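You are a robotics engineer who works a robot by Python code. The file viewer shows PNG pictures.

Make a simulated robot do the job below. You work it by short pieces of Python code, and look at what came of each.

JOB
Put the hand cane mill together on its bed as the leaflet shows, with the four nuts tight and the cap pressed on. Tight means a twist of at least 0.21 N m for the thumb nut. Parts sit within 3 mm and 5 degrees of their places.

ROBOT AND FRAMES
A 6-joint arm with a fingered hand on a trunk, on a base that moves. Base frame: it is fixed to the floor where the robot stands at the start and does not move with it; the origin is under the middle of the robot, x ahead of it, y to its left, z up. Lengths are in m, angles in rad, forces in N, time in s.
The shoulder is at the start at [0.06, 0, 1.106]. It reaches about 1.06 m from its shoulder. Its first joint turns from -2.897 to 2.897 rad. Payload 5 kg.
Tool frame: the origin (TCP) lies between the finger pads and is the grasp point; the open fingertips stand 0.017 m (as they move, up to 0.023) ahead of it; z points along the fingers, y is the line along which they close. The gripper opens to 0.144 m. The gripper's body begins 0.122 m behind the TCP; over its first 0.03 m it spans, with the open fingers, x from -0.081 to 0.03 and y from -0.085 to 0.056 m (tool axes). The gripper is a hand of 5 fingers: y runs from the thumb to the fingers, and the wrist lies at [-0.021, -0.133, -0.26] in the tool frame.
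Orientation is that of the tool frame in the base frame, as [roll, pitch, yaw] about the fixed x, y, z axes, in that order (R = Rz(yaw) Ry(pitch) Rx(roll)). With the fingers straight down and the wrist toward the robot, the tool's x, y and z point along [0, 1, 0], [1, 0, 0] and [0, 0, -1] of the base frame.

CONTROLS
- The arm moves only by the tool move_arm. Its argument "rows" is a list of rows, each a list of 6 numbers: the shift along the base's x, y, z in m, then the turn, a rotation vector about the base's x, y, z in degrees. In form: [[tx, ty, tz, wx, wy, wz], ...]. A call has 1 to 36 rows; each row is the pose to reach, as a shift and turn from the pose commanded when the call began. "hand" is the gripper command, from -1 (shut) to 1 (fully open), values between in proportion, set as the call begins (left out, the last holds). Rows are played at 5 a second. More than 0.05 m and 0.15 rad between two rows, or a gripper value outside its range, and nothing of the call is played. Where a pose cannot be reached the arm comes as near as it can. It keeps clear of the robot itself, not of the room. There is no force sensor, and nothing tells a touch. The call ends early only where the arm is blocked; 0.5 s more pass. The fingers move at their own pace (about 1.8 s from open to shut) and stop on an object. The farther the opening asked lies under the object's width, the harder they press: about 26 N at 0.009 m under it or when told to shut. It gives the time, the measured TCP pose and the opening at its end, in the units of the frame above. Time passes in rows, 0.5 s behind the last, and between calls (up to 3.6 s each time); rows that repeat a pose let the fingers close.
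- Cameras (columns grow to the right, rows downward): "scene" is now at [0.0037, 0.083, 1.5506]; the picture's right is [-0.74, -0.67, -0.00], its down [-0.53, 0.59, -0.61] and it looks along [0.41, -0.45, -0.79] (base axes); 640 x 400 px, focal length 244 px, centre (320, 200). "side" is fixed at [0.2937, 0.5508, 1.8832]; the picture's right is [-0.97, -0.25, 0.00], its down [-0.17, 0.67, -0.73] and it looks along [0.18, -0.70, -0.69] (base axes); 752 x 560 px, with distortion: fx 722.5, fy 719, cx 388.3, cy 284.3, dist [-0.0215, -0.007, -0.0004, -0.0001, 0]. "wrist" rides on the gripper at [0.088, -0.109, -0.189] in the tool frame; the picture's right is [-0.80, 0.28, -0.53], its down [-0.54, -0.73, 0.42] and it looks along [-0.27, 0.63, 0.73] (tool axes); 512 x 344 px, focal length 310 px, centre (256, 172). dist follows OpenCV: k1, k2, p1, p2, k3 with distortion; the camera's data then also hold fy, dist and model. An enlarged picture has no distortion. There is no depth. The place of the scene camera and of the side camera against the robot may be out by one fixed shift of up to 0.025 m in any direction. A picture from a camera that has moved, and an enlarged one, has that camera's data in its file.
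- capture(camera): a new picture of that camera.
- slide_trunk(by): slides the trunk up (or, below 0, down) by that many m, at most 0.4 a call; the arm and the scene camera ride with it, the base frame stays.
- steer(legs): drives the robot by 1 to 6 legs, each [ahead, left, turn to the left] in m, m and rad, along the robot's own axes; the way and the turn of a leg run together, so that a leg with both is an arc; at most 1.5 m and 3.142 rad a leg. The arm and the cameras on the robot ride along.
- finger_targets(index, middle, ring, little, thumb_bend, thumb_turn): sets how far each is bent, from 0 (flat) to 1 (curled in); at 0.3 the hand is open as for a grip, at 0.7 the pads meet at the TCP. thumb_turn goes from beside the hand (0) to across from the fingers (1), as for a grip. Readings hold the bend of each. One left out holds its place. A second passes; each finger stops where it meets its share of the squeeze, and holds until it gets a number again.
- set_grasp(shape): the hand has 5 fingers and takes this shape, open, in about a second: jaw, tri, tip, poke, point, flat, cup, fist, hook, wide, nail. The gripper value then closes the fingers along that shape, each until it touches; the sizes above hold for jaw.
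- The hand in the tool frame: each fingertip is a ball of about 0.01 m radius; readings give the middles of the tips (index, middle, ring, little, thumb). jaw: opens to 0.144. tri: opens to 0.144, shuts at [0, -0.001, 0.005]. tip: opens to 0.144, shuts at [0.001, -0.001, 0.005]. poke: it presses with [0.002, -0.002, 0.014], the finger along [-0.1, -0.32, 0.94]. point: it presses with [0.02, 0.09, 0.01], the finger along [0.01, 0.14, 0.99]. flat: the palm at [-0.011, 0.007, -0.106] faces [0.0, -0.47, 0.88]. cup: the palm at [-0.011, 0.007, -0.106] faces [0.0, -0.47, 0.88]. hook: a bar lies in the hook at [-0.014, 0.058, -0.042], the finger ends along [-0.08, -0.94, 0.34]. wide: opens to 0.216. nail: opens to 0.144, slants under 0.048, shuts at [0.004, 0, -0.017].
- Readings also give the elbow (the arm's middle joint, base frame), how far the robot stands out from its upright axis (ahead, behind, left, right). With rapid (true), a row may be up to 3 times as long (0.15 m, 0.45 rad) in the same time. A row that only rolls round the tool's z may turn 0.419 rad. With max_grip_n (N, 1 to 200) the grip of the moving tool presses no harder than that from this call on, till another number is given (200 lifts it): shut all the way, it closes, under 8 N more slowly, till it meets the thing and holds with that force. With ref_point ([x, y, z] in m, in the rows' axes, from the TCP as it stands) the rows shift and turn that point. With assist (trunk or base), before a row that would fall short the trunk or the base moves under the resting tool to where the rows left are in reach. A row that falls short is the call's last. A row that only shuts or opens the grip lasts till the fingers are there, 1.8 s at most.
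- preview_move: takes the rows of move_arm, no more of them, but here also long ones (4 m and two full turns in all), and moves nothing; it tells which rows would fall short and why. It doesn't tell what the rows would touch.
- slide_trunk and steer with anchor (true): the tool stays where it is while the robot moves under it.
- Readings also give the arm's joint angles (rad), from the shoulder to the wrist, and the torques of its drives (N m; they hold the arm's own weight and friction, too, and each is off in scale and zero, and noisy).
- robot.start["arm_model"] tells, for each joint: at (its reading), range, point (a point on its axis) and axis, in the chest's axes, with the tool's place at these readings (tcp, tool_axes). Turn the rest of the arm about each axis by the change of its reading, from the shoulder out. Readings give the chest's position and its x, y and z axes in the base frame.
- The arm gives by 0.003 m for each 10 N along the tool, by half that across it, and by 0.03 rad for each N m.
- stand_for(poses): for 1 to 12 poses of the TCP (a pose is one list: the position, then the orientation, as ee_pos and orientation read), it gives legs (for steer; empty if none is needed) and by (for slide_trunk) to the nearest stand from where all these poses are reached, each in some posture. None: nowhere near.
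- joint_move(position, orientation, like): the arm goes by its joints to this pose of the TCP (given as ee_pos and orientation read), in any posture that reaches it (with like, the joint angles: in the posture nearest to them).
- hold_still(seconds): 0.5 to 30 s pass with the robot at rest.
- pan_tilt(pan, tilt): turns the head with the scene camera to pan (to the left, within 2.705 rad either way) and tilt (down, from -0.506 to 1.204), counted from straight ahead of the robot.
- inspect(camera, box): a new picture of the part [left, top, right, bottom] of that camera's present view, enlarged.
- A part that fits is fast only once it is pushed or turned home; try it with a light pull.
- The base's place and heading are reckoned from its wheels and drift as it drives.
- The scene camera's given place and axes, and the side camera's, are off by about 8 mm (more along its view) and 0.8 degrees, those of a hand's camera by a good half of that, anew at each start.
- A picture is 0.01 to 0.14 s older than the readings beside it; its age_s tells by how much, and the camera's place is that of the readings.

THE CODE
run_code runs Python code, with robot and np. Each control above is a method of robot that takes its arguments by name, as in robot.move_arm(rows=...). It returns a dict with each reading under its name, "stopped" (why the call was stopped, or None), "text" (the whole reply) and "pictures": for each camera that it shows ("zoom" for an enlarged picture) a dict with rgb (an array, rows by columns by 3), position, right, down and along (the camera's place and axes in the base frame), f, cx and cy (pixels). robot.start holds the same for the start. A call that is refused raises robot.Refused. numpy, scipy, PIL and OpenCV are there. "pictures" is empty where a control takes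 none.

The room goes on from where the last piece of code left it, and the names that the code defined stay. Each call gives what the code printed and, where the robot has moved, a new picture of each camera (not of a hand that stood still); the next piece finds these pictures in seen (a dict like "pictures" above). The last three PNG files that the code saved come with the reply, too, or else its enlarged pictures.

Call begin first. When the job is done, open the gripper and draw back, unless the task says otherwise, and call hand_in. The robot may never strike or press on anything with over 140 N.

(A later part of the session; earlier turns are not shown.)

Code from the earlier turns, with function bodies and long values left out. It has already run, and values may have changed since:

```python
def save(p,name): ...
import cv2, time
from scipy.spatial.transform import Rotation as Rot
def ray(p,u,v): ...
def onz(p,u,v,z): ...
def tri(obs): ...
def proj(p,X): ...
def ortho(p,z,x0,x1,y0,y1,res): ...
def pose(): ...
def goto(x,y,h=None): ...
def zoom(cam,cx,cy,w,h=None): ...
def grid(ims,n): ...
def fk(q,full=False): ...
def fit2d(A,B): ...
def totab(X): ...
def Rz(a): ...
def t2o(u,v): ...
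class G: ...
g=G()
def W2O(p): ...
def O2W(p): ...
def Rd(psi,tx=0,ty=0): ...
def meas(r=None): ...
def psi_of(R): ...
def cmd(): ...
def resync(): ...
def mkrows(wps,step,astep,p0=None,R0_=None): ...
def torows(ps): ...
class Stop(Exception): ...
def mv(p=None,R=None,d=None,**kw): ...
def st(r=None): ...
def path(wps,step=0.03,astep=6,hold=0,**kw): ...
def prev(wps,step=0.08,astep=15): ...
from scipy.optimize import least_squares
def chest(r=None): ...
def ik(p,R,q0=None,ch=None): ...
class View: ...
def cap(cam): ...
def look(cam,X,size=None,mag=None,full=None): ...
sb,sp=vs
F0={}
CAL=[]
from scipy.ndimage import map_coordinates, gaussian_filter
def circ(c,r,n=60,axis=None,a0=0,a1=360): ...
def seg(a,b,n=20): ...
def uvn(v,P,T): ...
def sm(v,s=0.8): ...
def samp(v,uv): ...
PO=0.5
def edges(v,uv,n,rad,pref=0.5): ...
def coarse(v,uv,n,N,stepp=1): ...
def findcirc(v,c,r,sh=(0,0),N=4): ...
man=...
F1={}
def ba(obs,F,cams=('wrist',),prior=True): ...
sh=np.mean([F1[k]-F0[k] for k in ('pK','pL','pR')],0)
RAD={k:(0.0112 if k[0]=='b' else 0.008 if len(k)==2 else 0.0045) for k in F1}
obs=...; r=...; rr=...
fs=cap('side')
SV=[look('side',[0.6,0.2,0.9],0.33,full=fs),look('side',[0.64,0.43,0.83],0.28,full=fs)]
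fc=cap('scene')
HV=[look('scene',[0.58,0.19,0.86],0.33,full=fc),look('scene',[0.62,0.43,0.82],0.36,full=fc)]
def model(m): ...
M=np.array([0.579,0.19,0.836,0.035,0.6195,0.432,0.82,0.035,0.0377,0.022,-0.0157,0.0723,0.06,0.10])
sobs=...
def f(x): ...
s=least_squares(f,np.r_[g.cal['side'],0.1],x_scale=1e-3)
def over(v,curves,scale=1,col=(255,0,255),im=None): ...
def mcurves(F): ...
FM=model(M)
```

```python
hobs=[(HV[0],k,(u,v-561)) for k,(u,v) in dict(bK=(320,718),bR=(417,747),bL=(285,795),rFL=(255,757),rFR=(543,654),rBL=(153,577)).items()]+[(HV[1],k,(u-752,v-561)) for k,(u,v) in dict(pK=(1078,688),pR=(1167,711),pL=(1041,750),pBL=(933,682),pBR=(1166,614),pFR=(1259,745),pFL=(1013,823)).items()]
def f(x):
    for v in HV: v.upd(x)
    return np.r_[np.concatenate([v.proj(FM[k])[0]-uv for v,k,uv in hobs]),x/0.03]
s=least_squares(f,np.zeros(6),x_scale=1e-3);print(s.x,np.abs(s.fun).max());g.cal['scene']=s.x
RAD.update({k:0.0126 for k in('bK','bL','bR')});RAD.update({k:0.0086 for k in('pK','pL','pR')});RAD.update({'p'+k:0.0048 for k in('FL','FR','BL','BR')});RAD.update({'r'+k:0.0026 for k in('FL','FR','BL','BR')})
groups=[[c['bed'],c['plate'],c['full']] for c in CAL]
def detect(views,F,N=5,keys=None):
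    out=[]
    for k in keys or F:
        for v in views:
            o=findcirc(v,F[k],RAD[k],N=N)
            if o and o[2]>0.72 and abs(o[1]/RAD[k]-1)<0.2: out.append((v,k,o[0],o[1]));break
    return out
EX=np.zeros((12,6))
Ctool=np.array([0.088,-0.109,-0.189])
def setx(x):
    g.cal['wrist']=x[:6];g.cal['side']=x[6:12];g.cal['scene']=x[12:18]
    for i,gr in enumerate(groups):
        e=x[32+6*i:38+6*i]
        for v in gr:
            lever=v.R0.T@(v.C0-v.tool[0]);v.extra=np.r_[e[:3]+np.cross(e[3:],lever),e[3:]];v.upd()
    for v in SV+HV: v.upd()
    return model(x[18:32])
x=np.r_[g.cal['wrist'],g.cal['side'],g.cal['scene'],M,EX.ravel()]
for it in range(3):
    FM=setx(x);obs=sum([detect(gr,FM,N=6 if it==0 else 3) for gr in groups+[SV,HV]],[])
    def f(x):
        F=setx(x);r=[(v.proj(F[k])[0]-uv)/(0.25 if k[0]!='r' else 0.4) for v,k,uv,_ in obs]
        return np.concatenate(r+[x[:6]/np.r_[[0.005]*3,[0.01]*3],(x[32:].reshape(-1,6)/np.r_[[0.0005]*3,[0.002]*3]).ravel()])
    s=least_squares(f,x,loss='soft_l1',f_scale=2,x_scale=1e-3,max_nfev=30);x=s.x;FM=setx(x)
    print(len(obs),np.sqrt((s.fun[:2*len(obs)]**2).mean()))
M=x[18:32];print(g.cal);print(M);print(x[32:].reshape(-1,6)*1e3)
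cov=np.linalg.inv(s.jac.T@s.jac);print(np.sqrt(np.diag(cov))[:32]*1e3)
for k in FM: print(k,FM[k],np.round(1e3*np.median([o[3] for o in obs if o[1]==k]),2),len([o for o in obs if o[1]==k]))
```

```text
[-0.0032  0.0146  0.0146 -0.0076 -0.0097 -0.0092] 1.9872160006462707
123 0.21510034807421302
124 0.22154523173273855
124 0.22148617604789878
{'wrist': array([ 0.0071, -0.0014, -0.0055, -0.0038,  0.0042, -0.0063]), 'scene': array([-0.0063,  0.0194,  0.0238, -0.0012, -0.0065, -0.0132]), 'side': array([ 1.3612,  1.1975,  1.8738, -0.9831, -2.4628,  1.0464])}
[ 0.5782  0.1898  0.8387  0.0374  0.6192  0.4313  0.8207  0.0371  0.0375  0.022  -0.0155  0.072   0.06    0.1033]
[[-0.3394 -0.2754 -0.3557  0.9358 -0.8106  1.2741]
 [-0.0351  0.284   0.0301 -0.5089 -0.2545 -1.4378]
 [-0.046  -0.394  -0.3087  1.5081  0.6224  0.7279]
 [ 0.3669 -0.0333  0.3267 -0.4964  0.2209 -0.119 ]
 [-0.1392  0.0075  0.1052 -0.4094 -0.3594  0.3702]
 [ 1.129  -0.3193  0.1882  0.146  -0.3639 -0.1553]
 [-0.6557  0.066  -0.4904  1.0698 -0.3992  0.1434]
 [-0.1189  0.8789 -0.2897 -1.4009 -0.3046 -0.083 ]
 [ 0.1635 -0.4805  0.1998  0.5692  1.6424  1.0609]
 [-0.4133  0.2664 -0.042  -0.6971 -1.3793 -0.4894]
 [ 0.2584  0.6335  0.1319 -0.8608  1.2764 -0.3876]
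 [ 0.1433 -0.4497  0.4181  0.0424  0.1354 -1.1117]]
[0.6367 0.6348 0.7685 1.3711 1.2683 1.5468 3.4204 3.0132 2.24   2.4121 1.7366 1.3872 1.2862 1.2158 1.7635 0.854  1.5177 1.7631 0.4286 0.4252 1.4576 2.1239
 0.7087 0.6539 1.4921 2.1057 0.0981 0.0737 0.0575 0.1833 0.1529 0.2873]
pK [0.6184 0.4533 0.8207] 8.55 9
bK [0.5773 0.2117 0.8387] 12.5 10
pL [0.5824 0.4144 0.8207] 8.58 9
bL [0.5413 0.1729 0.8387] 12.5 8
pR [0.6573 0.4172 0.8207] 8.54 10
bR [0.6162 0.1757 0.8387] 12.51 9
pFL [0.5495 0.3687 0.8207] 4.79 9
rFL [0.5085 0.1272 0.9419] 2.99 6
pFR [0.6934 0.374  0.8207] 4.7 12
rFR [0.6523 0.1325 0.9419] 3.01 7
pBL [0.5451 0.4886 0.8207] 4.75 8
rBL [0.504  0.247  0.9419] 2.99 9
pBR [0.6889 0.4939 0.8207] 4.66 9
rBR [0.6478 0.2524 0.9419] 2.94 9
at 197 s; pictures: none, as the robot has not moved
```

```python
def rebase(a,b_old,b_new):
    # new = Rz(-a)(old-b_old)+b_new
    b_old=np.array(b_old,float);b_new=np.array(b_new,float)
    g.TT=W2O(b_old-Rz(a)@b_new);g.TH+=a
c=g.cal['side'];a=M[3];bo=np.array([M[0],M[1],0]);bn=np.array([0.6,0.2,0])
rebase(a,bo,bn)
g.cal['side']=np.r_[Rz(-a)@(c[:3]-bo)+bn,(Rot.from_euler('z',-a)*Rot.from_rotvec(c[3:])).as_rotvec()]
pc=Rz(-a)@(M[4:7]-bo)+bn
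M=np.r_[0.6,0.2,M[2],0,pc,M[7]-a,0.0375,0.022,-0.0155,0.072,0.06,M[13]];FM=model(M);print(M)
RAD.update({k:0.0125 for k in('bK','bL','bR')});RAD.update({'r'+k:0.003 for k in('FL','FR','BL','BR')})
ZB=M[2]
fs=cap('side');fc=cap('scene')
def triv(obs): return tri([(v.d(),u,w) for v,u,w in obs])
for n,a_,b_ in [('c1',(442,111),(150,344)),('c2',(645,211),(147,175)),('c4',(51,331),(492,197)),('leafTL',(279,183),(372,130)),('leafTR',(78,293),(470,110))]:
    print(n,triv([(fs,*a_),(fc,*b_)]))
ZT=0.80
PX={n:fs.onz(u,v,ZT+h) for n,u,v,h in [('king',466,133,.075),('r1',442,146,.075),('r2',416,162,.075),('sp1',438,124,.08),('sp2',422,133,.08),('sp3',406,142,.08),('sp4',389,152,.08),('nutA',464,214,.012),('bushA',439,229,.02),('nutB',420,251,.012),('cap',484,259,.014),('gearA',524,243,.01),('nutC',307,324,.012),('nutD',284,347,.012),('bushB',331,338,.02),('gearB',353,393,.01),('gearC',289,417,.01),('bushC',239,485,.02),('hub',215,429,.02),('handle',164,376,.07),('block',246,350,0.012)]}
for k in PX: print(k,PX[k])
A=[look('side',PX['r1']+[0,0,-0.02],mag=5.5,full=fs),look('side',(PX['bushA']+PX['cap'])/2+[-0.02,0,0],mag=5.5,full=fs),look('side',(PX['hub']+PX['handle'])/2,mag=6,full=fs),look('side',(PX['bushB']+PX['gearB'])/2,mag=6,full=fs)]
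save(grid([v.rgb for v in A],2),'a.png')
B=[look('scene',PX['r1']+[0,-0.02,-0.02],mag=5.5,full=fc),look('scene',(PX['bushA']+PX['cap'])/2+[-0.02,0,0],mag=6,full=fc)]
save(grid([v.rgb for v in B],2),'b.png')
```

```text
[ 0.6     0.2     0.8387  0.      0.6501  0.4398  0.8207 -0.0003  0.0375  0.022  -0.0155  0.072   0.06    0.1033]
c1 (array([-0.0008,  0.0035,  0.7958]), [0.0007812639327952205, 0.0007812639327952913])
c2 (array([0.003 , 0.6611, 0.7975]), [0.002817930989213016, 0.0028179309892129873])
c4 (array([ 1.1982, -0.0003,  0.7968]), [0.004602975986957941, 0.004602975986957891])
leafTL (array([0.7668, 0.2487, 1.0644]), [0.0009868575903848001, 0.0009868575903847147])
leafTR (array([1.1732, 0.2304, 1.0433]), [0.003984509381246466, 0.003984509381246475])
king [0.1415 0.2051 0.875 ]
r1 [0.2295 0.201  0.875 ]
r2 [0.3263 0.2024 0.875 ]
sp1 [0.1653 0.1307 0.88  ]
sp2 [0.226  0.1302 0.88  ]
sp3 [0.2847 0.1298 0.88  ]
sp4 [0.3464 0.1307 0.88  ]
nutA [0.3366 0.3681 0.812 ]
bushA [0.427 0.369 0.82 ]
nutB [0.5068 0.3836 0.812 ]
cap [0.4301 0.5036 0.814 ]
gearA [0.3207 0.5315 0.81  ]
nutC [0.8289 0.3721 0.812 ]
nutD [0.9005 0.3864 0.812 ]
bushB [0.8253 0.44   0.82  ]
gearB [0.883  0.5621 0.81  ]
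gearC [0.9998 0.5194 0.81  ]
bushC [1.1485 0.5712 0.82  ]
hub [1.1106 0.4531 0.82  ]
handle [1.1217 0.3304 0.87  ]
block [0.957  0.3398 0.812 ]
at 197 s; pictures: a.png, b.png
```

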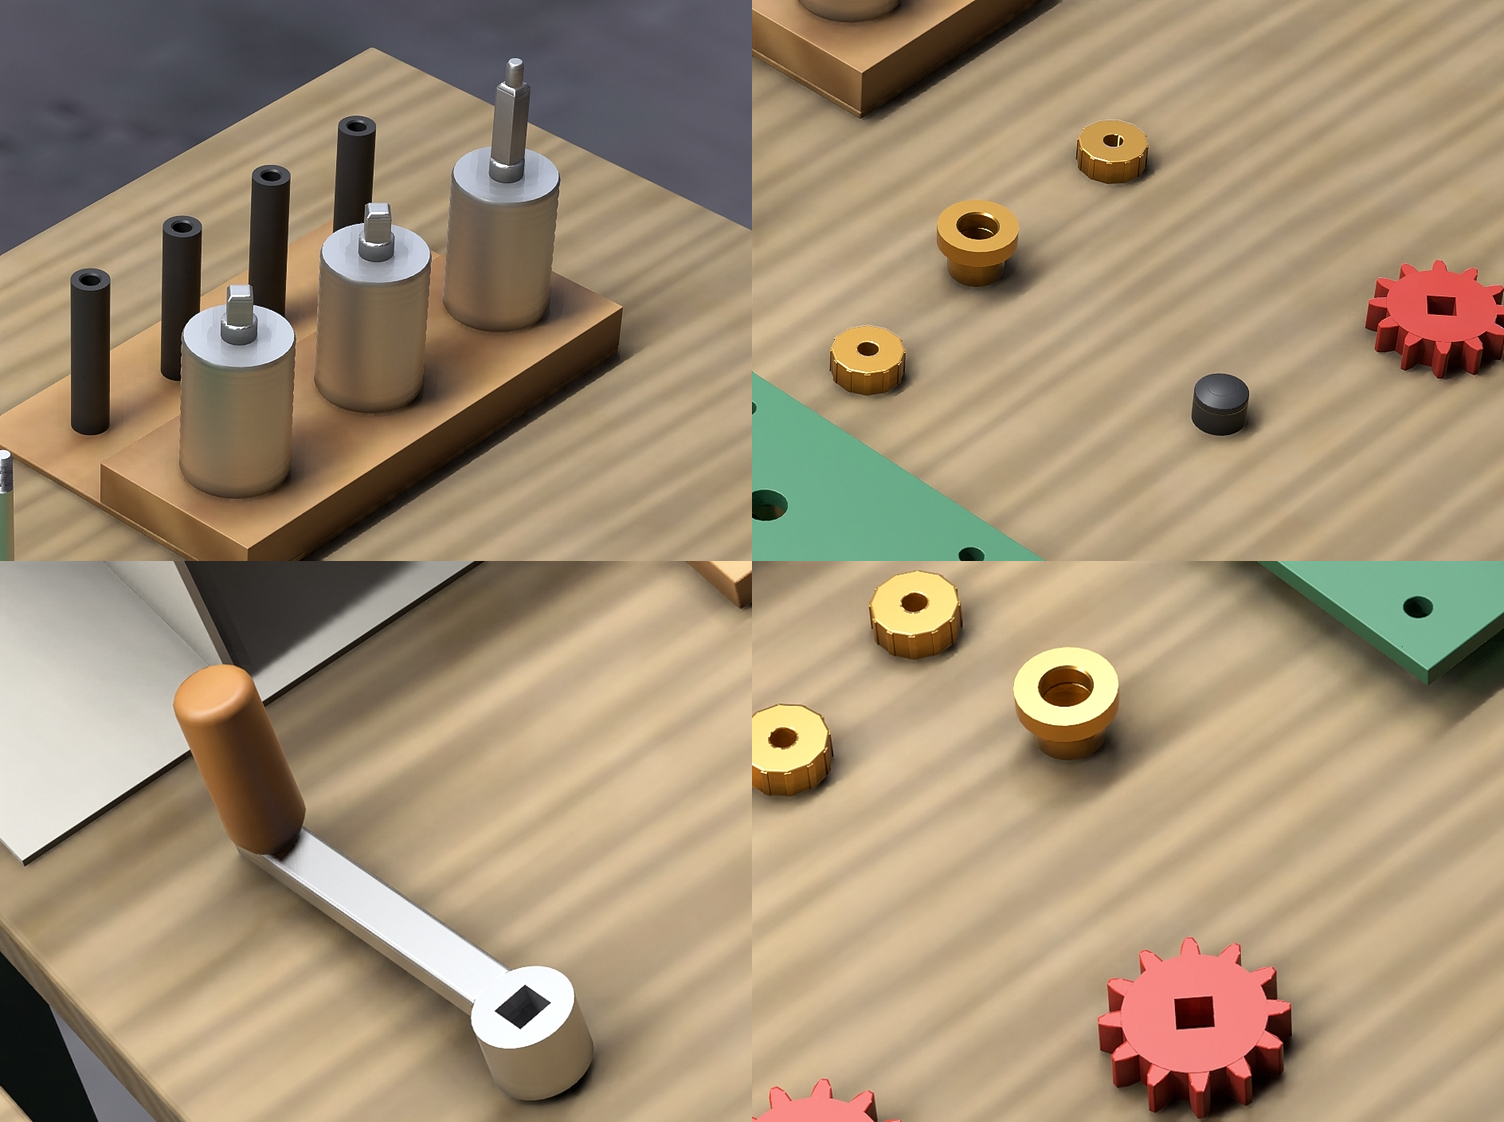

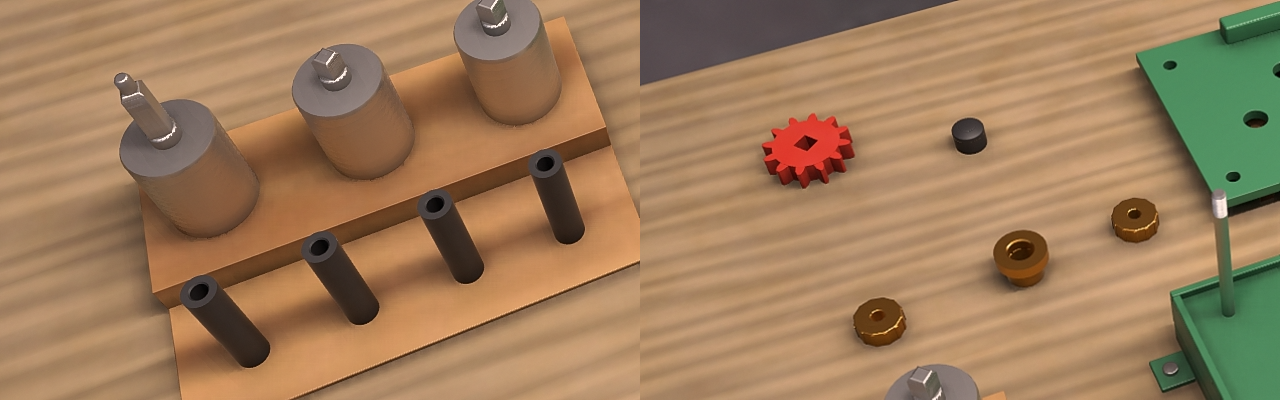

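```python
def tiltR(a,b): return Rot.from_rotvec([a,b,0]).as_matrix()
def solid_pts(secs,rings,cam,n=48):
    # points and tangents in the part's frame (z up), for a camera at cam in that frame
    P=[];T=[]
    for z0,z1,r in secs:
        for z in (z0,z1):
            p,t=circ([0,0,z],r,n);P.append(p);T.append(t)
        d=np.hypot(cam[0],cam[1]);a=np.arctan2(cam[1],cam[0]);b=np.arccos(min(1,r/d))
        for s in(-1,1):
            x,y=r*np.cos(a+s*b),r*np.sin(a+s*b);m=int(np.clip((z1-z0)/0.0012,4,24));e=0.12*min(z1-z0,0.01);p,t=seg([x,y,z0+e],[x,y,z1-e],m);P.append(p);T.append(t)
    for z,r in rings:
        p,t=circ([0,0,z],r,n);P.append(p);T.append(t)
    return np.vstack(P),np.vstack(T)
def visible(P,secs,cam):
    d=cam-P;d/=np.linalg.norm(d,axis=1)[:,None];s=np.r_[np.arange(0.0006,0.01,0.0005),np.arange(0.01,0.1,0.002)]
    Q=P[:,None]+s[None,:,None]*d[:,None];rr=np.hypot(Q[...,0],Q[...,1]);hid=np.zeros(len(P),bool)
    for z0,z1,r in secs: hid|=((rr<r-5e-5)&(Q[...,2]>z0+5e-5)&(Q[...,2]<z1-5e-5)).any(1)
    return ~hid
def solid(v,c,A,secs,rings,mask=None):
    cam=A.T@(v.C-c);P,T=solid_pts(secs,rings,cam)
    if mask is None: mask=visible(P,secs,cam)
    return (P@A.T+c)[mask],(T@A.T)[mask],mask
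def fit(views,fn,x0,sig,rads=(6,4,2.5,1.5),N=0,thr=7,verbose=False):
    # fn(x,v,mask)->(P,T,mask); sig: prior sigma per parameter (0 = fixed)
    x0=np.array(x0,float);sig=np.array(sig,float);fr=sig>0;x=x0.copy();shift=[np.zeros(2)]*len(views)
    if N:
        shift=[]
        for v in views:
            P,T,m=fn(x,v,None);uv,n=uvn(v,P,T);k=max(1,len(uv)//120);shift.append(coarse(v,uv[::k],n[::k],N,1 if N<16 else 2)[0])
    for it,rad in enumerate(rads):
        D=[]
        for v,s0 in zip(views,shift):
            P,T,m=fn(x,v,None);uv,n=uvn(v,P,T);uv=uv+(s0 if it==0 else 0);off,w=edges(v,uv,n,rad);ok=w>thr
            D.append((v,m,uv+off[:,None]*n,n,ok,np.sqrt(np.minimum(w,30)/30)))
        def f(y):
            xx=x0.copy();xx[fr]=x0[fr]+y*sig[fr]
            return np.concatenate([(((v.proj(fn(xx,v,m)[0])-q)*n).sum(1)*w)[ok] for v,m,q,n,ok,w in D]+[y])
        y0=(x-x0)[fr]/sig[fr]
        if it==0 and N: y0=least_squares(f,y0,loss='soft_l1',f_scale=2,max_nfev=15).x
        s=least_squares(f,y0,loss='cauchy',f_scale=max(0.5,rad/4),max_nfev=25);x[fr]=x0[fr]+s.x*sig[fr]
    q=[]
    for v,m,qq,n,ok,w in D:
        e=np.abs(((v.proj(fn(x,v,m)[0])-qq)*n).sum(1));q.append(round(float(((e<1)&ok).mean()),2) if len(e) else 0)
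    g.q=q;g.sd=np.zeros(len(x));g.sd[fr]=np.sqrt(np.diag(np.linalg.inv(s.jac.T@s.jac+1e-6*np.eye(fr.sum()))))*sig[fr]
    return x
def crop(v,P,im=None,size=380,pad=0.25):
    uv=v.proj(P);lo,hi=uv.min(0),uv.max(0);c=(lo+hi)/2;w=max(hi-lo)*(1+2*pad);s=size/w
    A_=np.array([[s,0,size/2-s*c[0]+(s-1)/2],[0,s,size/2-s*c[1]+(s-1)/2]]);out=cv2.warpAffine(v.rgb,A_,(size,size),flags=cv2.INTER_CUBIC)
    for u,w_ in (uv-c)*s+size/2:
        if 0<=u<size and 0<=w_<size: out[int(w_),int(u)]=(0,255,255);out[int(w_),min(size-1,int(u)+1)]=(255,0,255)
    return out
def show(views,fn,x,**kw): return [crop(v,fn(x,v,None)[0],**kw) for v in views]
ZT=0.7965;I3=np.eye(3)
def V2(X): return [look('side',X,mag=6,full=fs),look('scene',X,mag=6,full=fc)]
ims=[]
def fb(x,v,m): return solid(v,x[:3],I3,[(-x[3],-x[4],x[5]),(-x[4],0,x[6])],[(0,x[7])],m)
X=fs.onz(439,229.5,ZT+0.024);vv=V2(X);x=fit(vv,fb,[*X,0.024,0.008,0.0118,0.0165,0.009],[.005]*3+[.002]*5,N=14);print('bush',x,g.q);ims+=show(vv,fb,x)
def fnut(x,v,m): return solid(v,x[:3],I3,[(-x[3],0,x[4])],[(0,x[5])],m)
X=fs.onz(420,251.5,ZT+0.012);vv=V2(X);x=fit(vv,fnut,[*X,0.012,0.015,0.0045],[.005]*3+[.002]*3,N=14);print('nut',x,g.q);ims+=show(vv,fnut,x)
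X=fs.onz(389.5,152.5,ZT+0.08);vv=V2(X);x=fit(vv,fnut,[*X,0.078,0.008,0.0045],[.005]*3+[.004,.002,.002],N=14);print('spacer',x,g.q);ims+=show(vv,fnut,x)
def fr_(x,v,m): return solid(v,x[:3],I3,[(-x[3],0,x[4]),(0,x[6],x[5])],[],m)
X=fs.onz(416.5,164,ZT+0.088);vv=V2(X);x=fit(vv,fr_,[*X,0.066,0.025,0.008,0.008],[.005]*3+[.004,.002,.002,.002],N=14);print('roller',x,g.q);ims+=show(vv,fr_,x)
save(grid(ims,4),'a.png')
```

```text
Traceback (most recent call last):
  File "code27", line 40, in fit
    if it==0 and N: y0=least_squares(f,y0,loss='soft_l1',f_scale=2,max_nfev=15).x
                       ~~~~~~~~~~~~~^^^^^^^^^^^^^^^^^^^^^^^^^^^^^^^^^^^^^^^^^^^
  File "code27", line 38, in f
    return np.concatenate([(((v.proj(fn(xx,v,m)[0])-q)*n).sum(1)*w)[ok] for v,m,q,n,ok,w in D]+[y])
                                     ~~^^^^^^^^
  File "code27", line 57, in fb
    def fb(x,v,m): return solid(v,x[:3],I3,[(-x[3],-x[4],x[5]),(-x[4],0,x[6])],[(0,x[7])],m)
                          ~~~~~^^^^^^^^^^^^^^^^^^^^^^^^^^^^^^^^^^^^^^^^^^^^^^^^^^^^^^^^^^^^^
  File "code27", line 23, in solid
    return (P@A.T+c)[mask],(T@A.T)[mask],mask
           ~~~~~~~~~^^^^^^
IndexError: boolean index did not match indexed array along axis 0; size of axis is 276 but size of corresponding boolean axis is 278
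at 197 s; pictures: 215_zoom.png, 216_zoom.png
```

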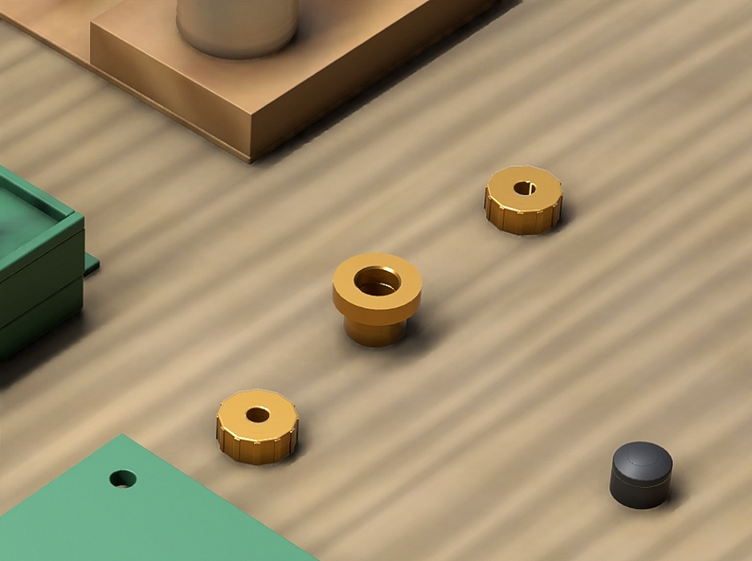

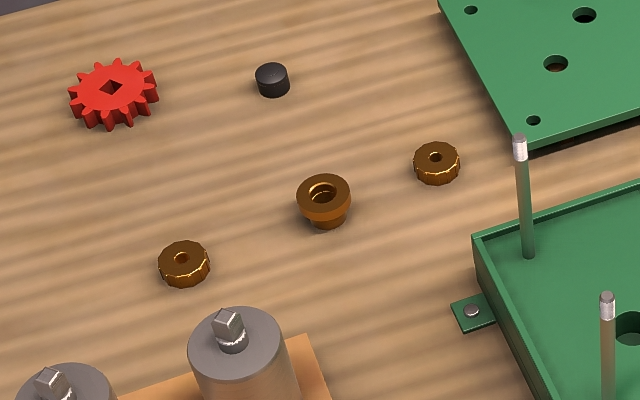

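```python
def solid_pts(secs,rings,cam,n=48):
    P=[];T=[]
    for sec in secs:
        z0,z1,r=sec
        for z in (z0,z1):
            p,t=circ([0,0,z],r,n);P.append(p);T.append(t)
        d=np.hypot(cam[0],cam[1]);a=np.arctan2(cam[1],cam[0]);b=np.arccos(min(1,r/d))
        for s in(-1,1):
            x,y=r*np.cos(a+s*b),r*np.sin(a+s*b);e=0.12*min(z1-z0,0.01);p,t=seg([x,y,z0+e],[x,y,z1-e],16);P.append(p);T.append(t)
    for z,r in rings:
        p,t=circ([0,0,z],r,n);P.append(p);T.append(t)
    return np.vstack(P),np.vstack(T)
ims=[]
X=fs.onz(439,229.5,ZT+0.024);vv=V2(X);x=fit(vv,fb,[*X,0.024,0.008,0.0118,0.0165,0.009],[.005]*3+[.002]*5,N=14);print('bush',x,g.q);ims+=show(vv,fb,x)
def fnut(x,v,m): return solid(v,x[:3],I3,[(-x[3],0,x[4])],[(0,x[5])],m)
X=fs.onz(420,251.5,ZT+0.012);vv=V2(X);x=fit(vv,fnut,[*X,0.012,0.015,0.0045],[.005]*3+[.002]*3,N=14);print('nut',x,g.q);ims+=show(vv,fnut,x)
X=fs.onz(389.5,152.5,ZT+0.08);vv=V2(X);x=fit(vv,fnut,[*X,0.078,0.008,0.0045],[.005]*3+[.004,.002,.002],N=14);print('spacer',x,g.q);ims+=show(vv,fnut,x)
def fr_(x,v,m): return solid(v,x[:3],I3,[(-x[3],0,x[4]),(0,x[6],x[5])],[],m)
X=fs.onz(416.5,164,ZT+0.088);vv=V2(X);x=fit(vv,fr_,[*X,0.066,0.025,0.008,0.008],[.005]*3+[.004,.002,.002,.002],N=14);print('roller',x,g.q);ims+=show(vv,fr_,x)
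save(grid(ims,4),'a.png')
```

```text
bush [0.4309 0.3732 0.823  0.023  0.0081 0.0119 0.0168 0.0089] [0.96, 0.91]
nut [0.5095 0.3837 0.8108 0.011  0.0153 0.0041] [0.72, 0.93]
spacer [0.3501 0.1351 0.8813 0.0785 0.0088 0.0045] [0.89, 0.97]
roller [0.3501 0.2251 0.8949 0.0701 0.0241 0.0079 0.0085] [0.72, 0.67]
at 197 s; pictures: a.png
```

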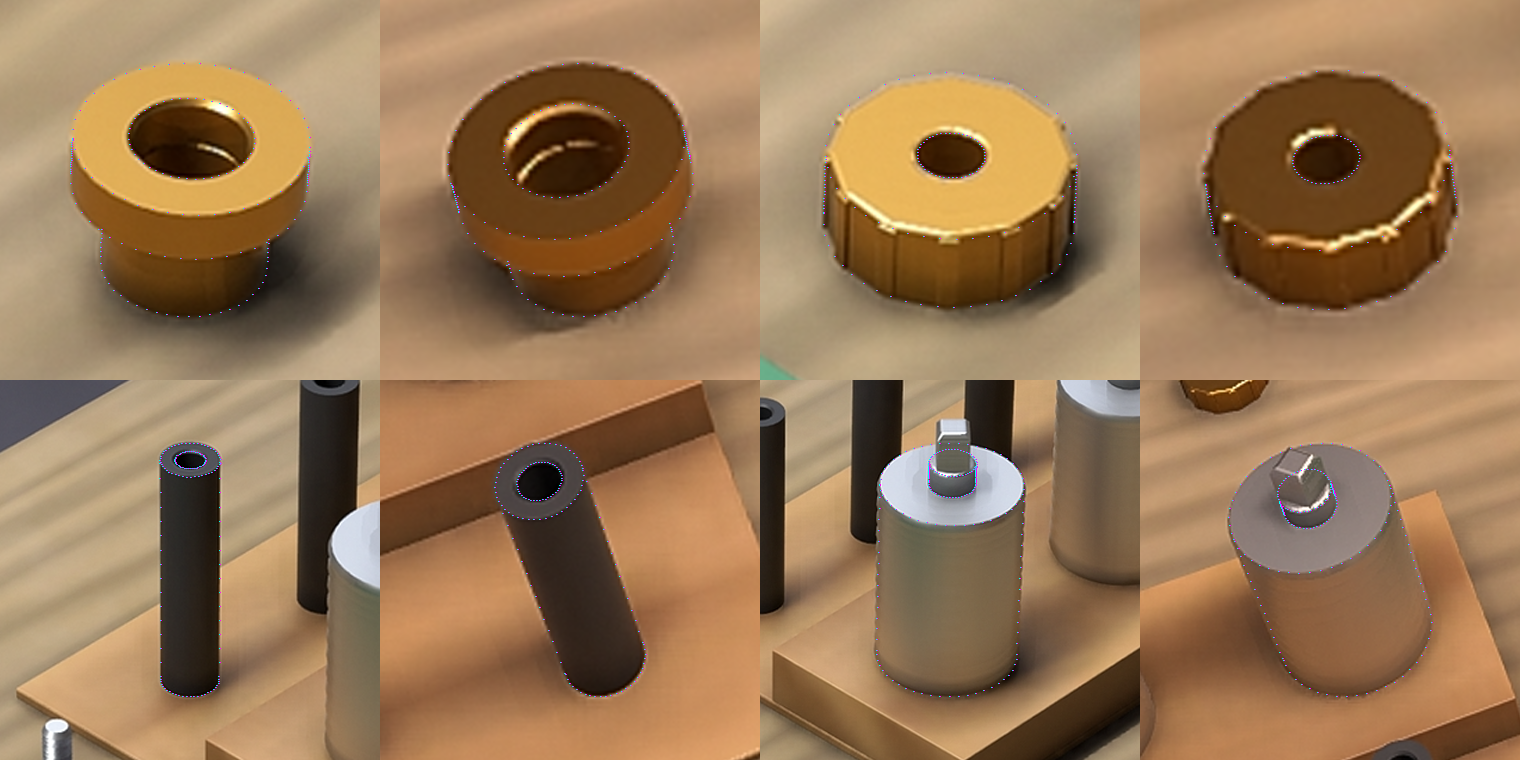

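```python
ZT=0.800
def gripw(w,**kw):
    return mv(hand=float(np.clip(w/0.072-1,-1,1)),hold=kw.pop('hold',5),**kw)
HP=np.array([0.40,0.26,1.10])
uvh=fs.proj(HP+[0,0,0.07])[0];print(uvh)
box=[int(uvh[0]-130),0,int(uvh[0]+130),194]
bg=robot.inspect(camera='side',box=box)['pictures']['zoom']
hp=[(HP,Rd(a,tx,ty)) for a,tx,ty in [(130,0,0),(105,0,0),(80,0,0),(50,0,0),(50,-30,0),(25,0,0),(0,0,0),(-20,0,0),(-40,0,-30),(-40,0,0),(-65,0,0)]]
for p,R in hp: print(ik(p,R,q0=[-0.8,0.3,0,1.6,-0.8,1.2,0.8]))
print(prev([([0.5,0.2,1.15],Rd(90))]+hp,0.2,25)[:300])
save(bg,'a.png')
```

```text
[416.0171  67.7524]
(array([-0.5634,  0.1795,  0.    ,  1.6938,  0.2928,  0.9472, -1.2108]), np.float64(2.8144787828531113e-09))
(array([-0.6644,  0.0939,  0.    ,  1.7979, -0.0411,  0.7105, -0.4077]), np.float64(2.530358773131337e-11))
(array([-0.7879,  0.0917,  0.    ,  1.8002, -0.6092,  0.7989,  0.4559]), np.float64(8.631192808067569e-13))
(array([-0.9061,  0.1984,  0.    ,  1.6694, -0.9943,  1.2131,  1.0115]), np.float64(1.6534529353075555e-10))
(array([-1.1177,  0.1768,  0.    ,  1.9586, -1.7326,  1.3237,  1.6573]), np.float64(1.0003224385913554e-10))
(array([-0.9506,  0.3493,  0.    ,  1.4687, -1.148 ,  1.6242,  1.2188]), np.float64(3.3696227346755984e-11))
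(array([-0.9472,  0.5297,  0.    ,  1.2062, -1.284 ,  2.0626,  1.3037]), np.float64(6.219444151386937e-10))
(array([-0.9182,  0.6869,  0.    ,  0.9595, -1.4608,  2.4736,  1.2669]), np.float64(5.097357225602457e-13))
(array([-0.723 ,  0.758 ,  0.    ,  0.9025, -1.38  ,  2.8623,  0.9588]), np.float64(0.0835006001646678))
(array([-0.8738,  0.778 ,  0.    ,  0.8137, -1.6612,  2.8623,  1.214 ]), np.float64(0.012283186145968485))
(array([-0.8043,  0.7601,  0.    ,  0.8488, -1.4262,  2.8623,  1.6357]), np.float64(0.03988689009622074))
would fall short: row 14, 15, 16, 17, 18 (row 14: joint 5 at its end (1 is at the shoulder); short by 0.001 m and 0.192 rad; no clear posture reaches the last pose from here; it does with the base 0.071 m ahead and 0.071 to the left; it does with the tool turned by [0.0, 0.524, 0.0] rad about the ba
at 197 s; pictures: scene, wrist, side, a.png
```

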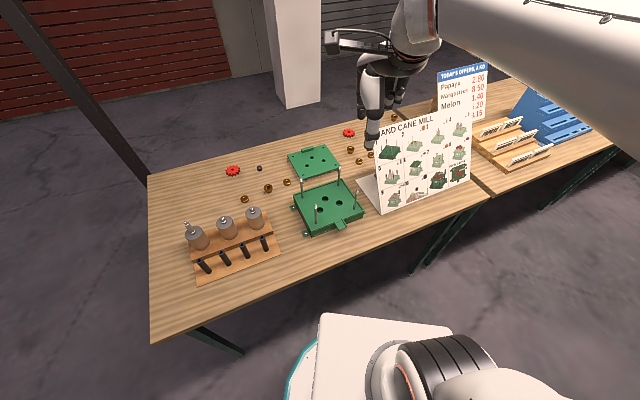

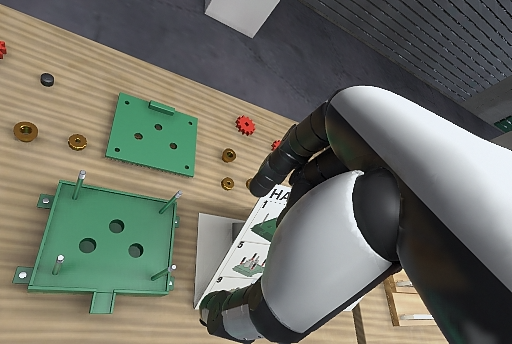

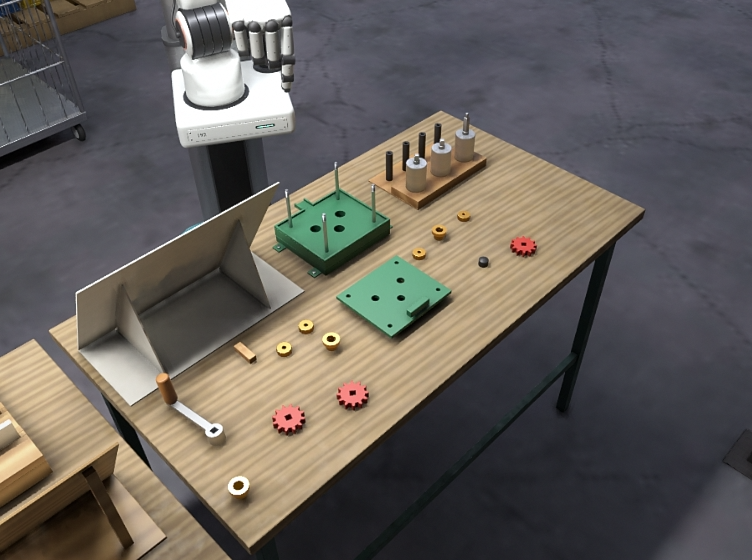

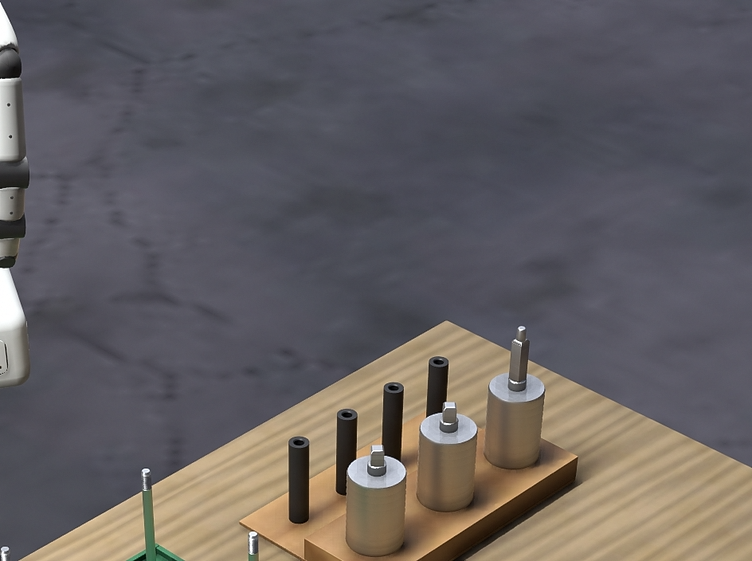

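```python
hp=[(HP,Rd(a,tx,ty)) for a,tx,ty in [(145,0,0),(125,0,0),(100,0,0),(75,0,0),(50,0,0),(50,-30,0),(50,25,0),(25,0,0),(0,0,0),(-20,0,0)]]
t=prev([([0.5,0.24,1.15],Rd(90))]+hp,0.2,25);print(t[:200])
HV_=[]
if 'fall short' not in t:
    gripw(0.034)
    mv([0.5,0.24,1.15],90)
    for p,R in hp:
        mv(p,R,hold=4);HV_.append(View(robot.inspect(camera='side',box=box)['pictures']['zoom'],'side'))
    ms=[]
    for v in HV_:
        a=cv2.GaussianBlur(v.rgb,(3,3),0).astype(np.float32);b=cv2.GaussianBlur(bg['rgb'],(3,3),0).astype(np.float32)
        k=np.median((a+1)[300:,600:]/(b+1)[300:,600:],axis=(0,1));d=np.abs(a/k-b).max(2);cd=np.abs((a/k-b)-(a/k-b).mean(2,keepdims=True)).max(2)
        m=((d>11)|(cd>4.5)).astype(np.uint8);m=cv2.morphologyEx(cv2.morphologyEx(m,cv2.MORPH_OPEN,np.ones((2,2))),cv2.MORPH_CLOSE,np.ones((5,5)));v.m=m
        im=v.rgb.copy();im[m==0]=(im[m==0]*0.5+np.array([0,60,120])).astype(np.uint8);ms.append(im[0:420,190:560])
    save(grid(ms,5),'a.png')
```

```text
every row is in reach
fingertips at the last pose, as now bent (base frame): [[0.579, -0.737, 1.096], [0.547, -0.788, 1.169], [0.56, -0.807, 1.18], [0.57, -0.819, 1.19], [0.503, -0.814, 1.097]]
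at 222 s; pictures: scene, wrist, side, a.png
```

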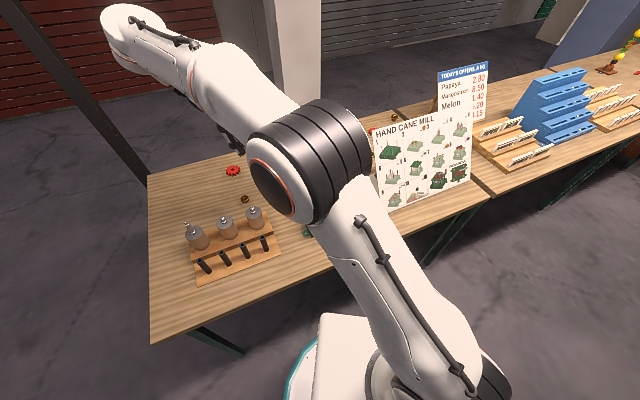

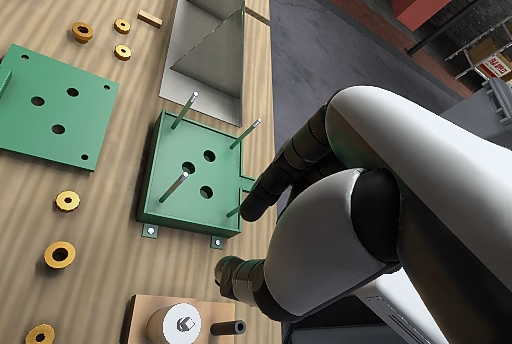

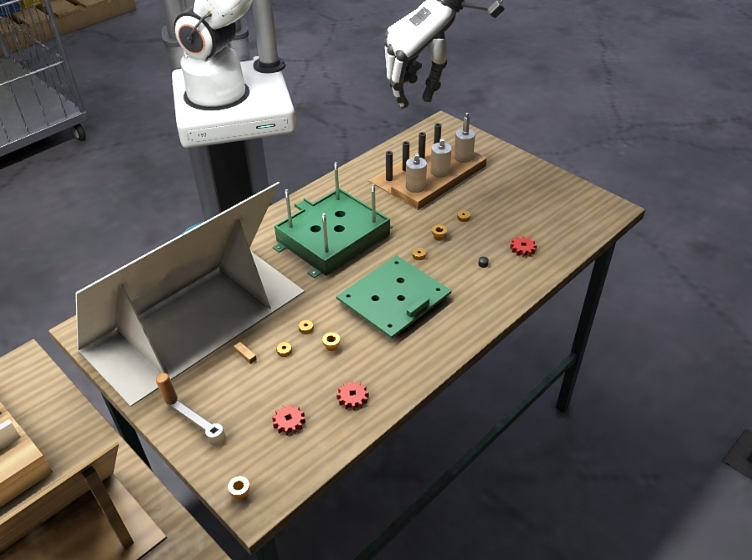

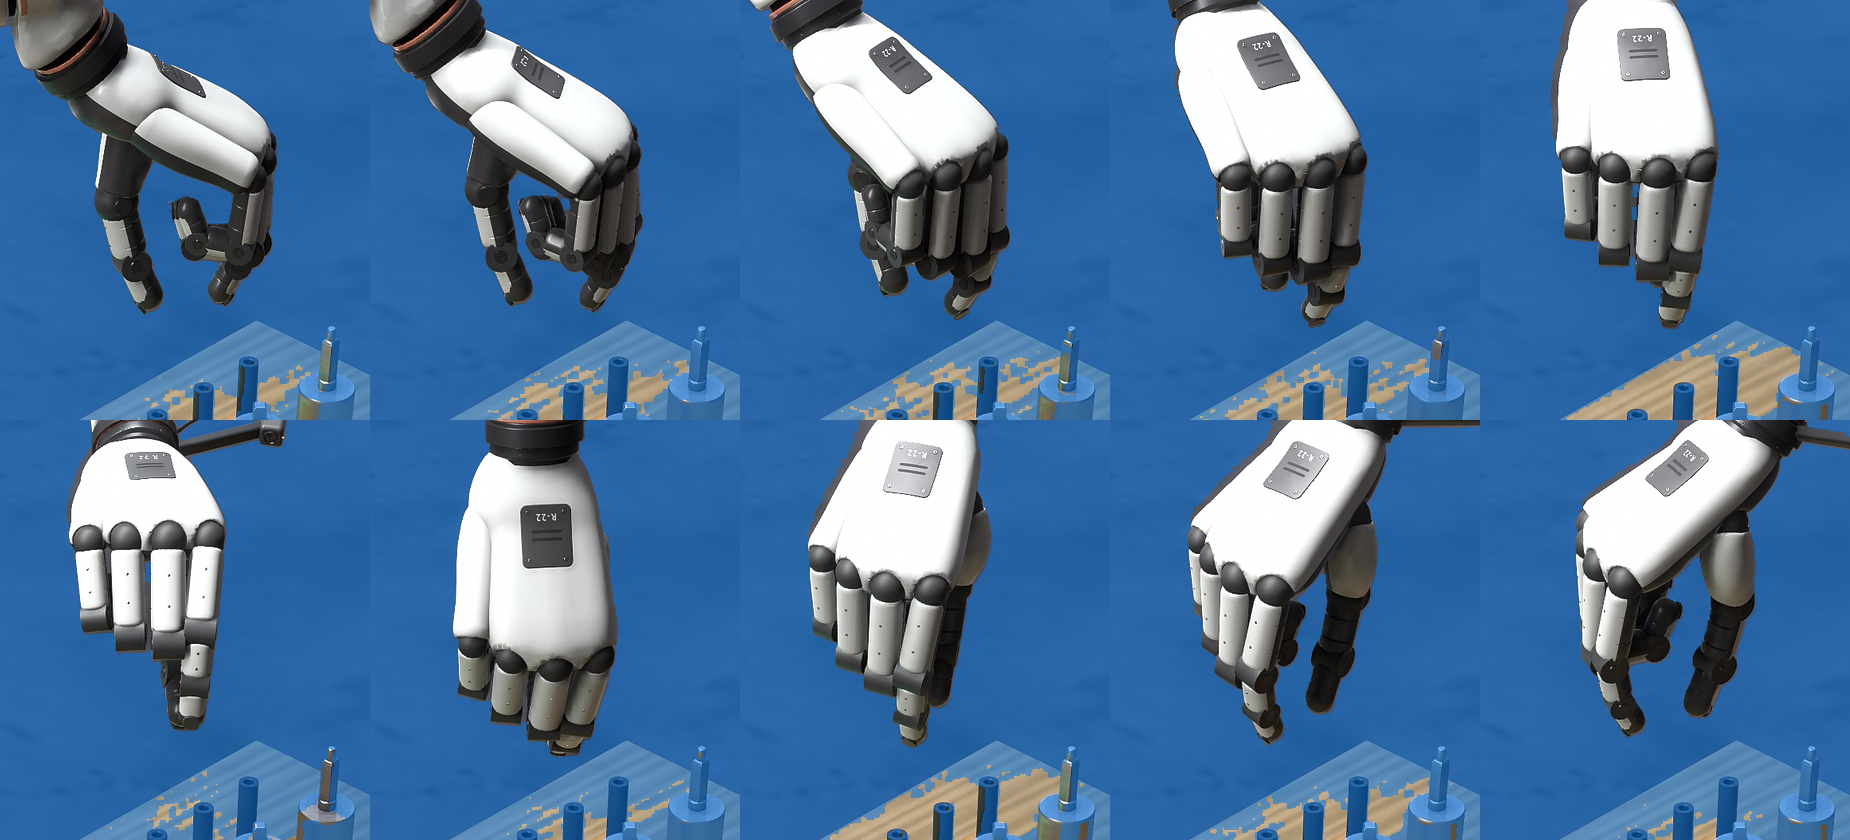

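```python
xs=np.arange(-0.1,0.06,0.002);ys=np.arange(-0.11,0.1,0.002);zs=np.arange(-0.16,0.03,0.002)
VX=np.stack(np.meshgrid(xs,ys,zs,indexing='ij'),-1).reshape(-1,3);keep=np.ones(len(VX),bool)
for v in HV_:
    p,R=v.tool;idx=np.where(keep)[0];uv=v.proj(VX[idx]@R.T+p).astype(int);m=cv2.dilate(v.m,np.ones((3,3),np.uint8))
    ins=(uv[:,0]>=0)&(uv[:,0]<752)&(uv[:,1]>=0)&(uv[:,1]<m.shape[0]);o=np.ones(len(idx),bool);o[ins]=m[uv[ins,1],uv[ins,0]]>0;keep[idx]=o
HULL=VX[keep];K=keep.reshape(len(xs),len(ys),len(zs))
import matplotlib
```

```text
Traceback (most recent call last):
  File "code31", line 8, in <module>
    import matplotlib
ModuleNotFoundError: No module named 'matplotlib'
at 222 s; pictures: none, as the robot has not moved
```

```python
def panel(img,a,b,la,lb,s=5):
    im=cv2.resize(img,None,fx=s,fy=s,interpolation=cv2.INTER_NEAREST)
    for t in np.arange(-0.2,0.2,0.02):
        c=int(((t-b[0])/0.002+0.5)*s);r=int(((t-a[0])/0.002+0.5)*s)
        cv2.line(im,(c,0),(c,im.shape[0]),(120,120,120),1);cv2.putText(im,'%d'%round(t*1000),(c+1,10),0,0.35,(255,255,0));cv2.line(im,(0,r),(im.shape[1],r),(120,120,120),1);cv2.putText(im,'%d'%round(t*1000),(1,r-1),0,0.35,(255,255,0))
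    cv2.putText(im,'down:%s right:%s'%(la,lb),(30,im.shape[0]-6),0,0.5,(255,255,255));return im
def cm(x,lo,hi): 
    im=cv2.applyColorMap(np.uint8(np.clip((x-lo)/(hi-lo),0,1)*255),cv2.COLORMAP_JET)[...,::-1].copy();im[~np.isfinite(x)]=0;return im
low=np.where(K,zs[None,None,:],-np.inf).max(2)
yz=np.where(K,xs[:,None,None],-np.inf).max(0).T
xz=np.where(K,ys[None,:,None],-np.inf).max(1).T
with np.errstate(all='ignore'):
    save(grid([panel(cm(low,-0.12,0.02),xs,ys,'x','y (colour z -120..20)'),panel(cm(yz,-0.08,0.04),zs,ys,'z','y (colour max x)'),panel(cm(xz,-0.06,0.08),zs,xs,'z','x')],3),'a.png')
```

```text
at 222 s; pictures: a.png
```

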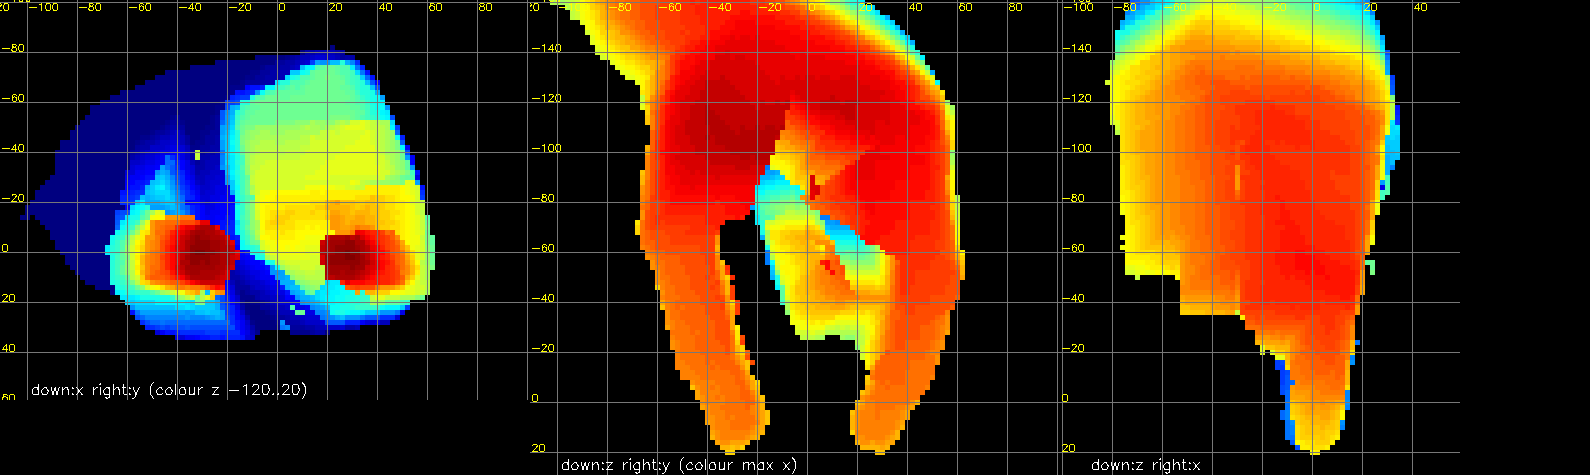

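```python
from scipy.ndimage import binary_erosion, binary_opening
K2=binary_opening(K,np.ones((2,2,2)));SURF=VX[(K2&~binary_erosion(K2)).ravel()]
SURF=SURF[::2]
# wrist, flange and hand camera as coarse balls
def ball(c,r,n=80):
    i=np.arange(n)+.5;ph=np.arccos(1-2*i/n);t=np.pi*(1+5**.5)*i;return np.array(c)+r*np.c_[np.cos(t)*np.sin(ph),np.sin(t)*np.sin(ph),np.cos(ph)]
EXTRA=np.vstack([ball([0.088,-0.109,-0.189],0.03),ball([-0.021,-0.133,-0.26],0.055),ball([-0.021,-0.095,-0.21],0.05),ball([-0.021,-0.06,-0.165],0.045)])
def handpts(shape='tip',w=0.034):
    P=SURF.copy();d=(w-0.034)/2
    th_=(P[:,1]<-0.017)&(P[:,0]>-0.03)&(P[:,2]>-0.12)&((P[:,1]<-0.024)|(P[:,2]>-0.02))
    ix=(P[:,0]>-0.009)&(P[:,1]>0.015)&(P[:,2]>-0.11)|((P[:,1]>0.01)&(P[:,2]>-0.02))
    P[th_,1]-=d*np.clip((P[th_,2]+0.12)/0.12,0,1);fr=np.clip((P[ix,2]+0.11)/0.11,0,1);P[ix,1]+=d*fr
    if shape=='tri':
        Q=P[ix].copy();Q[:,0]-=0.024-0.012*fr;P[ix,0]+=0.012*fr
        mid=(~ix)&(~th_)&(P[:,0]>-0.025)&(P[:,2]>-0.09)&(P[:,1]>-0.024)&(P[:,1]<0.03);P=np.vstack([P[~mid],Q])
    return np.vstack([P,EXTRA])
def dcyl(P,c,r,z0,z1):
    a=np.hypot(P[:,0]-c[0],P[:,1]-c[1])-r;b=np.maximum(z0-P[:,2],P[:,2]-z1)
    return (np.hypot(np.maximum(a,0),np.maximum(b,0))+np.minimum(np.maximum(a,b),0)).min()
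def dleaf(P):
    o=np.array([0.765,0.125,0.80]);e=np.array([0,0.124,0.265]);L=np.linalg.norm(e);e=e/L;Q=P-o
    a=np.clip(Q[:,0],0,0.42);b=np.clip(Q@e,0,L);return np.linalg.norm(Q-a[:,None]*[1,0,0]-b[:,None]*e,axis=1).min()
RODS={k:FM['r'+k] for k in('FL','FR','BL','BR')}
OBS={'rod'+k:(c,0.004,0.8,c[2]) for k,c in RODS.items()}
def clear(p,R,shape='tip',w=0.034,obs=None,skip=()):
    if np.isscalar(R): R=Rd(R)
    P=handpts(shape,w)@R.T+np.array(p);d={k:dcyl(P,*o) for k,o in (obs or OBS).items() if k not in skip};d['leaf']=dleaf(P)
    k=min(d,key=d.get);return d[k],k
for sh in('tip','tri'):
  for h in 'KLR':
    print(sh,h,' '.join('%d:%.0f'%(a,1e3*clear(FM['b'+h]+[0,0,0.019],a,sh,0.044)[0]) for a in range(-60,181,10)))
print(fs.onz(134,368,0.80),fs.onz(80,347,0.80),triv([(fc,381,213),(CAL[1]['full'],0,0)]) if 0 else fc.onz(381,213,0.80),fc.onz(470,182,0.80))
```

```text
tip K -60:19 -50:16 -40:12 -30:9 -20:8 -10:11 0:16 10:13 20:14 30:13 40:15 50:16 60:14 70:11 80:4 90:0 100:-2 110:3 120:9 130:15 140:13 150:13 160:13 170:14 180:12
tip L -60:-3 -50:-3 -40:-4 -30:-2 -20:-3 -10:0 0:9 10:2 20:-4 30:-2 40:-4 50:-4 60:-4 70:-3 80:-2 90:5 100:10 110:14 120:14 130:18 140:17 150:15 160:10 170:4 180:0
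tip R -60:-3 -50:-4 -40:-3 -30:-3 -20:-4 -10:-4 0:-1 10:-4 20:-3 30:-4 40:-2 50:-3 60:-3 70:4 80:6 90:-1 100:-4 110:-3 120:-4 130:-4 140:-4 150:-3 160:2 170:7 180:6
tri K -60:19 -50:16 -40:12 -30:9 -20:8 -10:11 0:14 10:11 20:12 30:13 40:11 50:9 60:13 70:11 80:4 90:0 100:-2 110:3 120:9 130:11 140:13 150:13 160:12 170:9 180:10
tri L -60:-3 -50:-3 -40:-4 -30:-2 -20:-3 -10:0 0:9 10:2 20:-4 30:-2 40:-4 50:-4 60:-4 70:-3 80:-2 90:5 100:10 110:14 120:15 130:12 140:11 150:15 160:10 170:4 180:0
tri R -60:-4 -50:-4 -40:-3 -30:-4 -20:-4 -10:-4 0:-1 10:-4 20:-3 30:-4 40:-2 50:-3 60:-3 70:4 80:6 90:-1 100:-4 110:-3 120:-4 130:-4 140:-4 150:-3 160:2 170:7 180:6
[1.1304 0.2133 0.8   ] [1.1767 0.0899 0.8   ] [0.7709 0.1072 0.8   ] [1.1823 0.0898 0.8   ]
at 222 s; pictures: none, as the robot has not moved
```

```python
def dleaf(P):
    o=np.array([0.765,0.095,0.80]);e=np.array([0,0.15,0.262]);L=np.linalg.norm(e);e=e/L;Q=P-o
    a=np.clip(Q[:,0],0,0.42);b=np.clip(Q@e,0,L);return np.linalg.norm(Q-a[:,None]*[1,0,0]-b[:,None]*e,axis=1).min()
for ty in (-12,-24,-36):
  for h in 'LR':
    print(ty,h,' '.join('%d:%.0f'%(a,1e3*clear(FM['b'+h]+[0,0,0.019],Rd(a,0,ty),'tip',0.044)[0]) for a in range(-40,151,10)))
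```

```text
-12 L -40:-1 -30:2 -20:5 -10:9 0:14 10:18 20:11 30:4 40:-1 50:-4 60:-4 70:-4 80:-3 90:-3 100:-2 110:-2 120:-0 130:5 140:11 150:12
-12 R -40:-3 -30:-4 -20:-4 -10:-4 0:-2 10:-4 20:-3 30:-4 40:1 50:3 60:6 70:11 80:16 90:16 100:8 110:1 120:-2 130:-4 140:-3 150:-3
-24 L -40:3 -30:-1 -20:-3 -10:-4 0:-2 10:2 20:7 30:10 40:3 50:-2 60:-4 70:-3 80:-4 90:-3 100:-4 110:-3 120:-2 130:4 140:2 150:-1
-24 R -40:-3 -30:1 -20:-0 -10:3 0:1 10:0 20:0 30:7 40:8 50:11 60:16 70:20 80:23 90:18 100:14 110:8 120:0 130:-4 140:-3 150:-4
-36 L -40:3 -30:-4 -20:-3 -10:-3 0:-3 10:-3 20:-2 30:-3 40:-3 50:-3 60:-3 70:-3 80:-3 90:-3 100:-4 110:-1 120:-0 130:-2 140:-3 150:-4
-36 R -40:-3 -30:-1 -20:-3 -10:-3 0:-3 10:-3 20:-3 30:3 40:6 50:12 60:20 70:16 80:8 90:6 100:11 110:8 120:3 130:-2 140:-3 150:-3
at 222 s; pictures: none, as the robot has not moved
```

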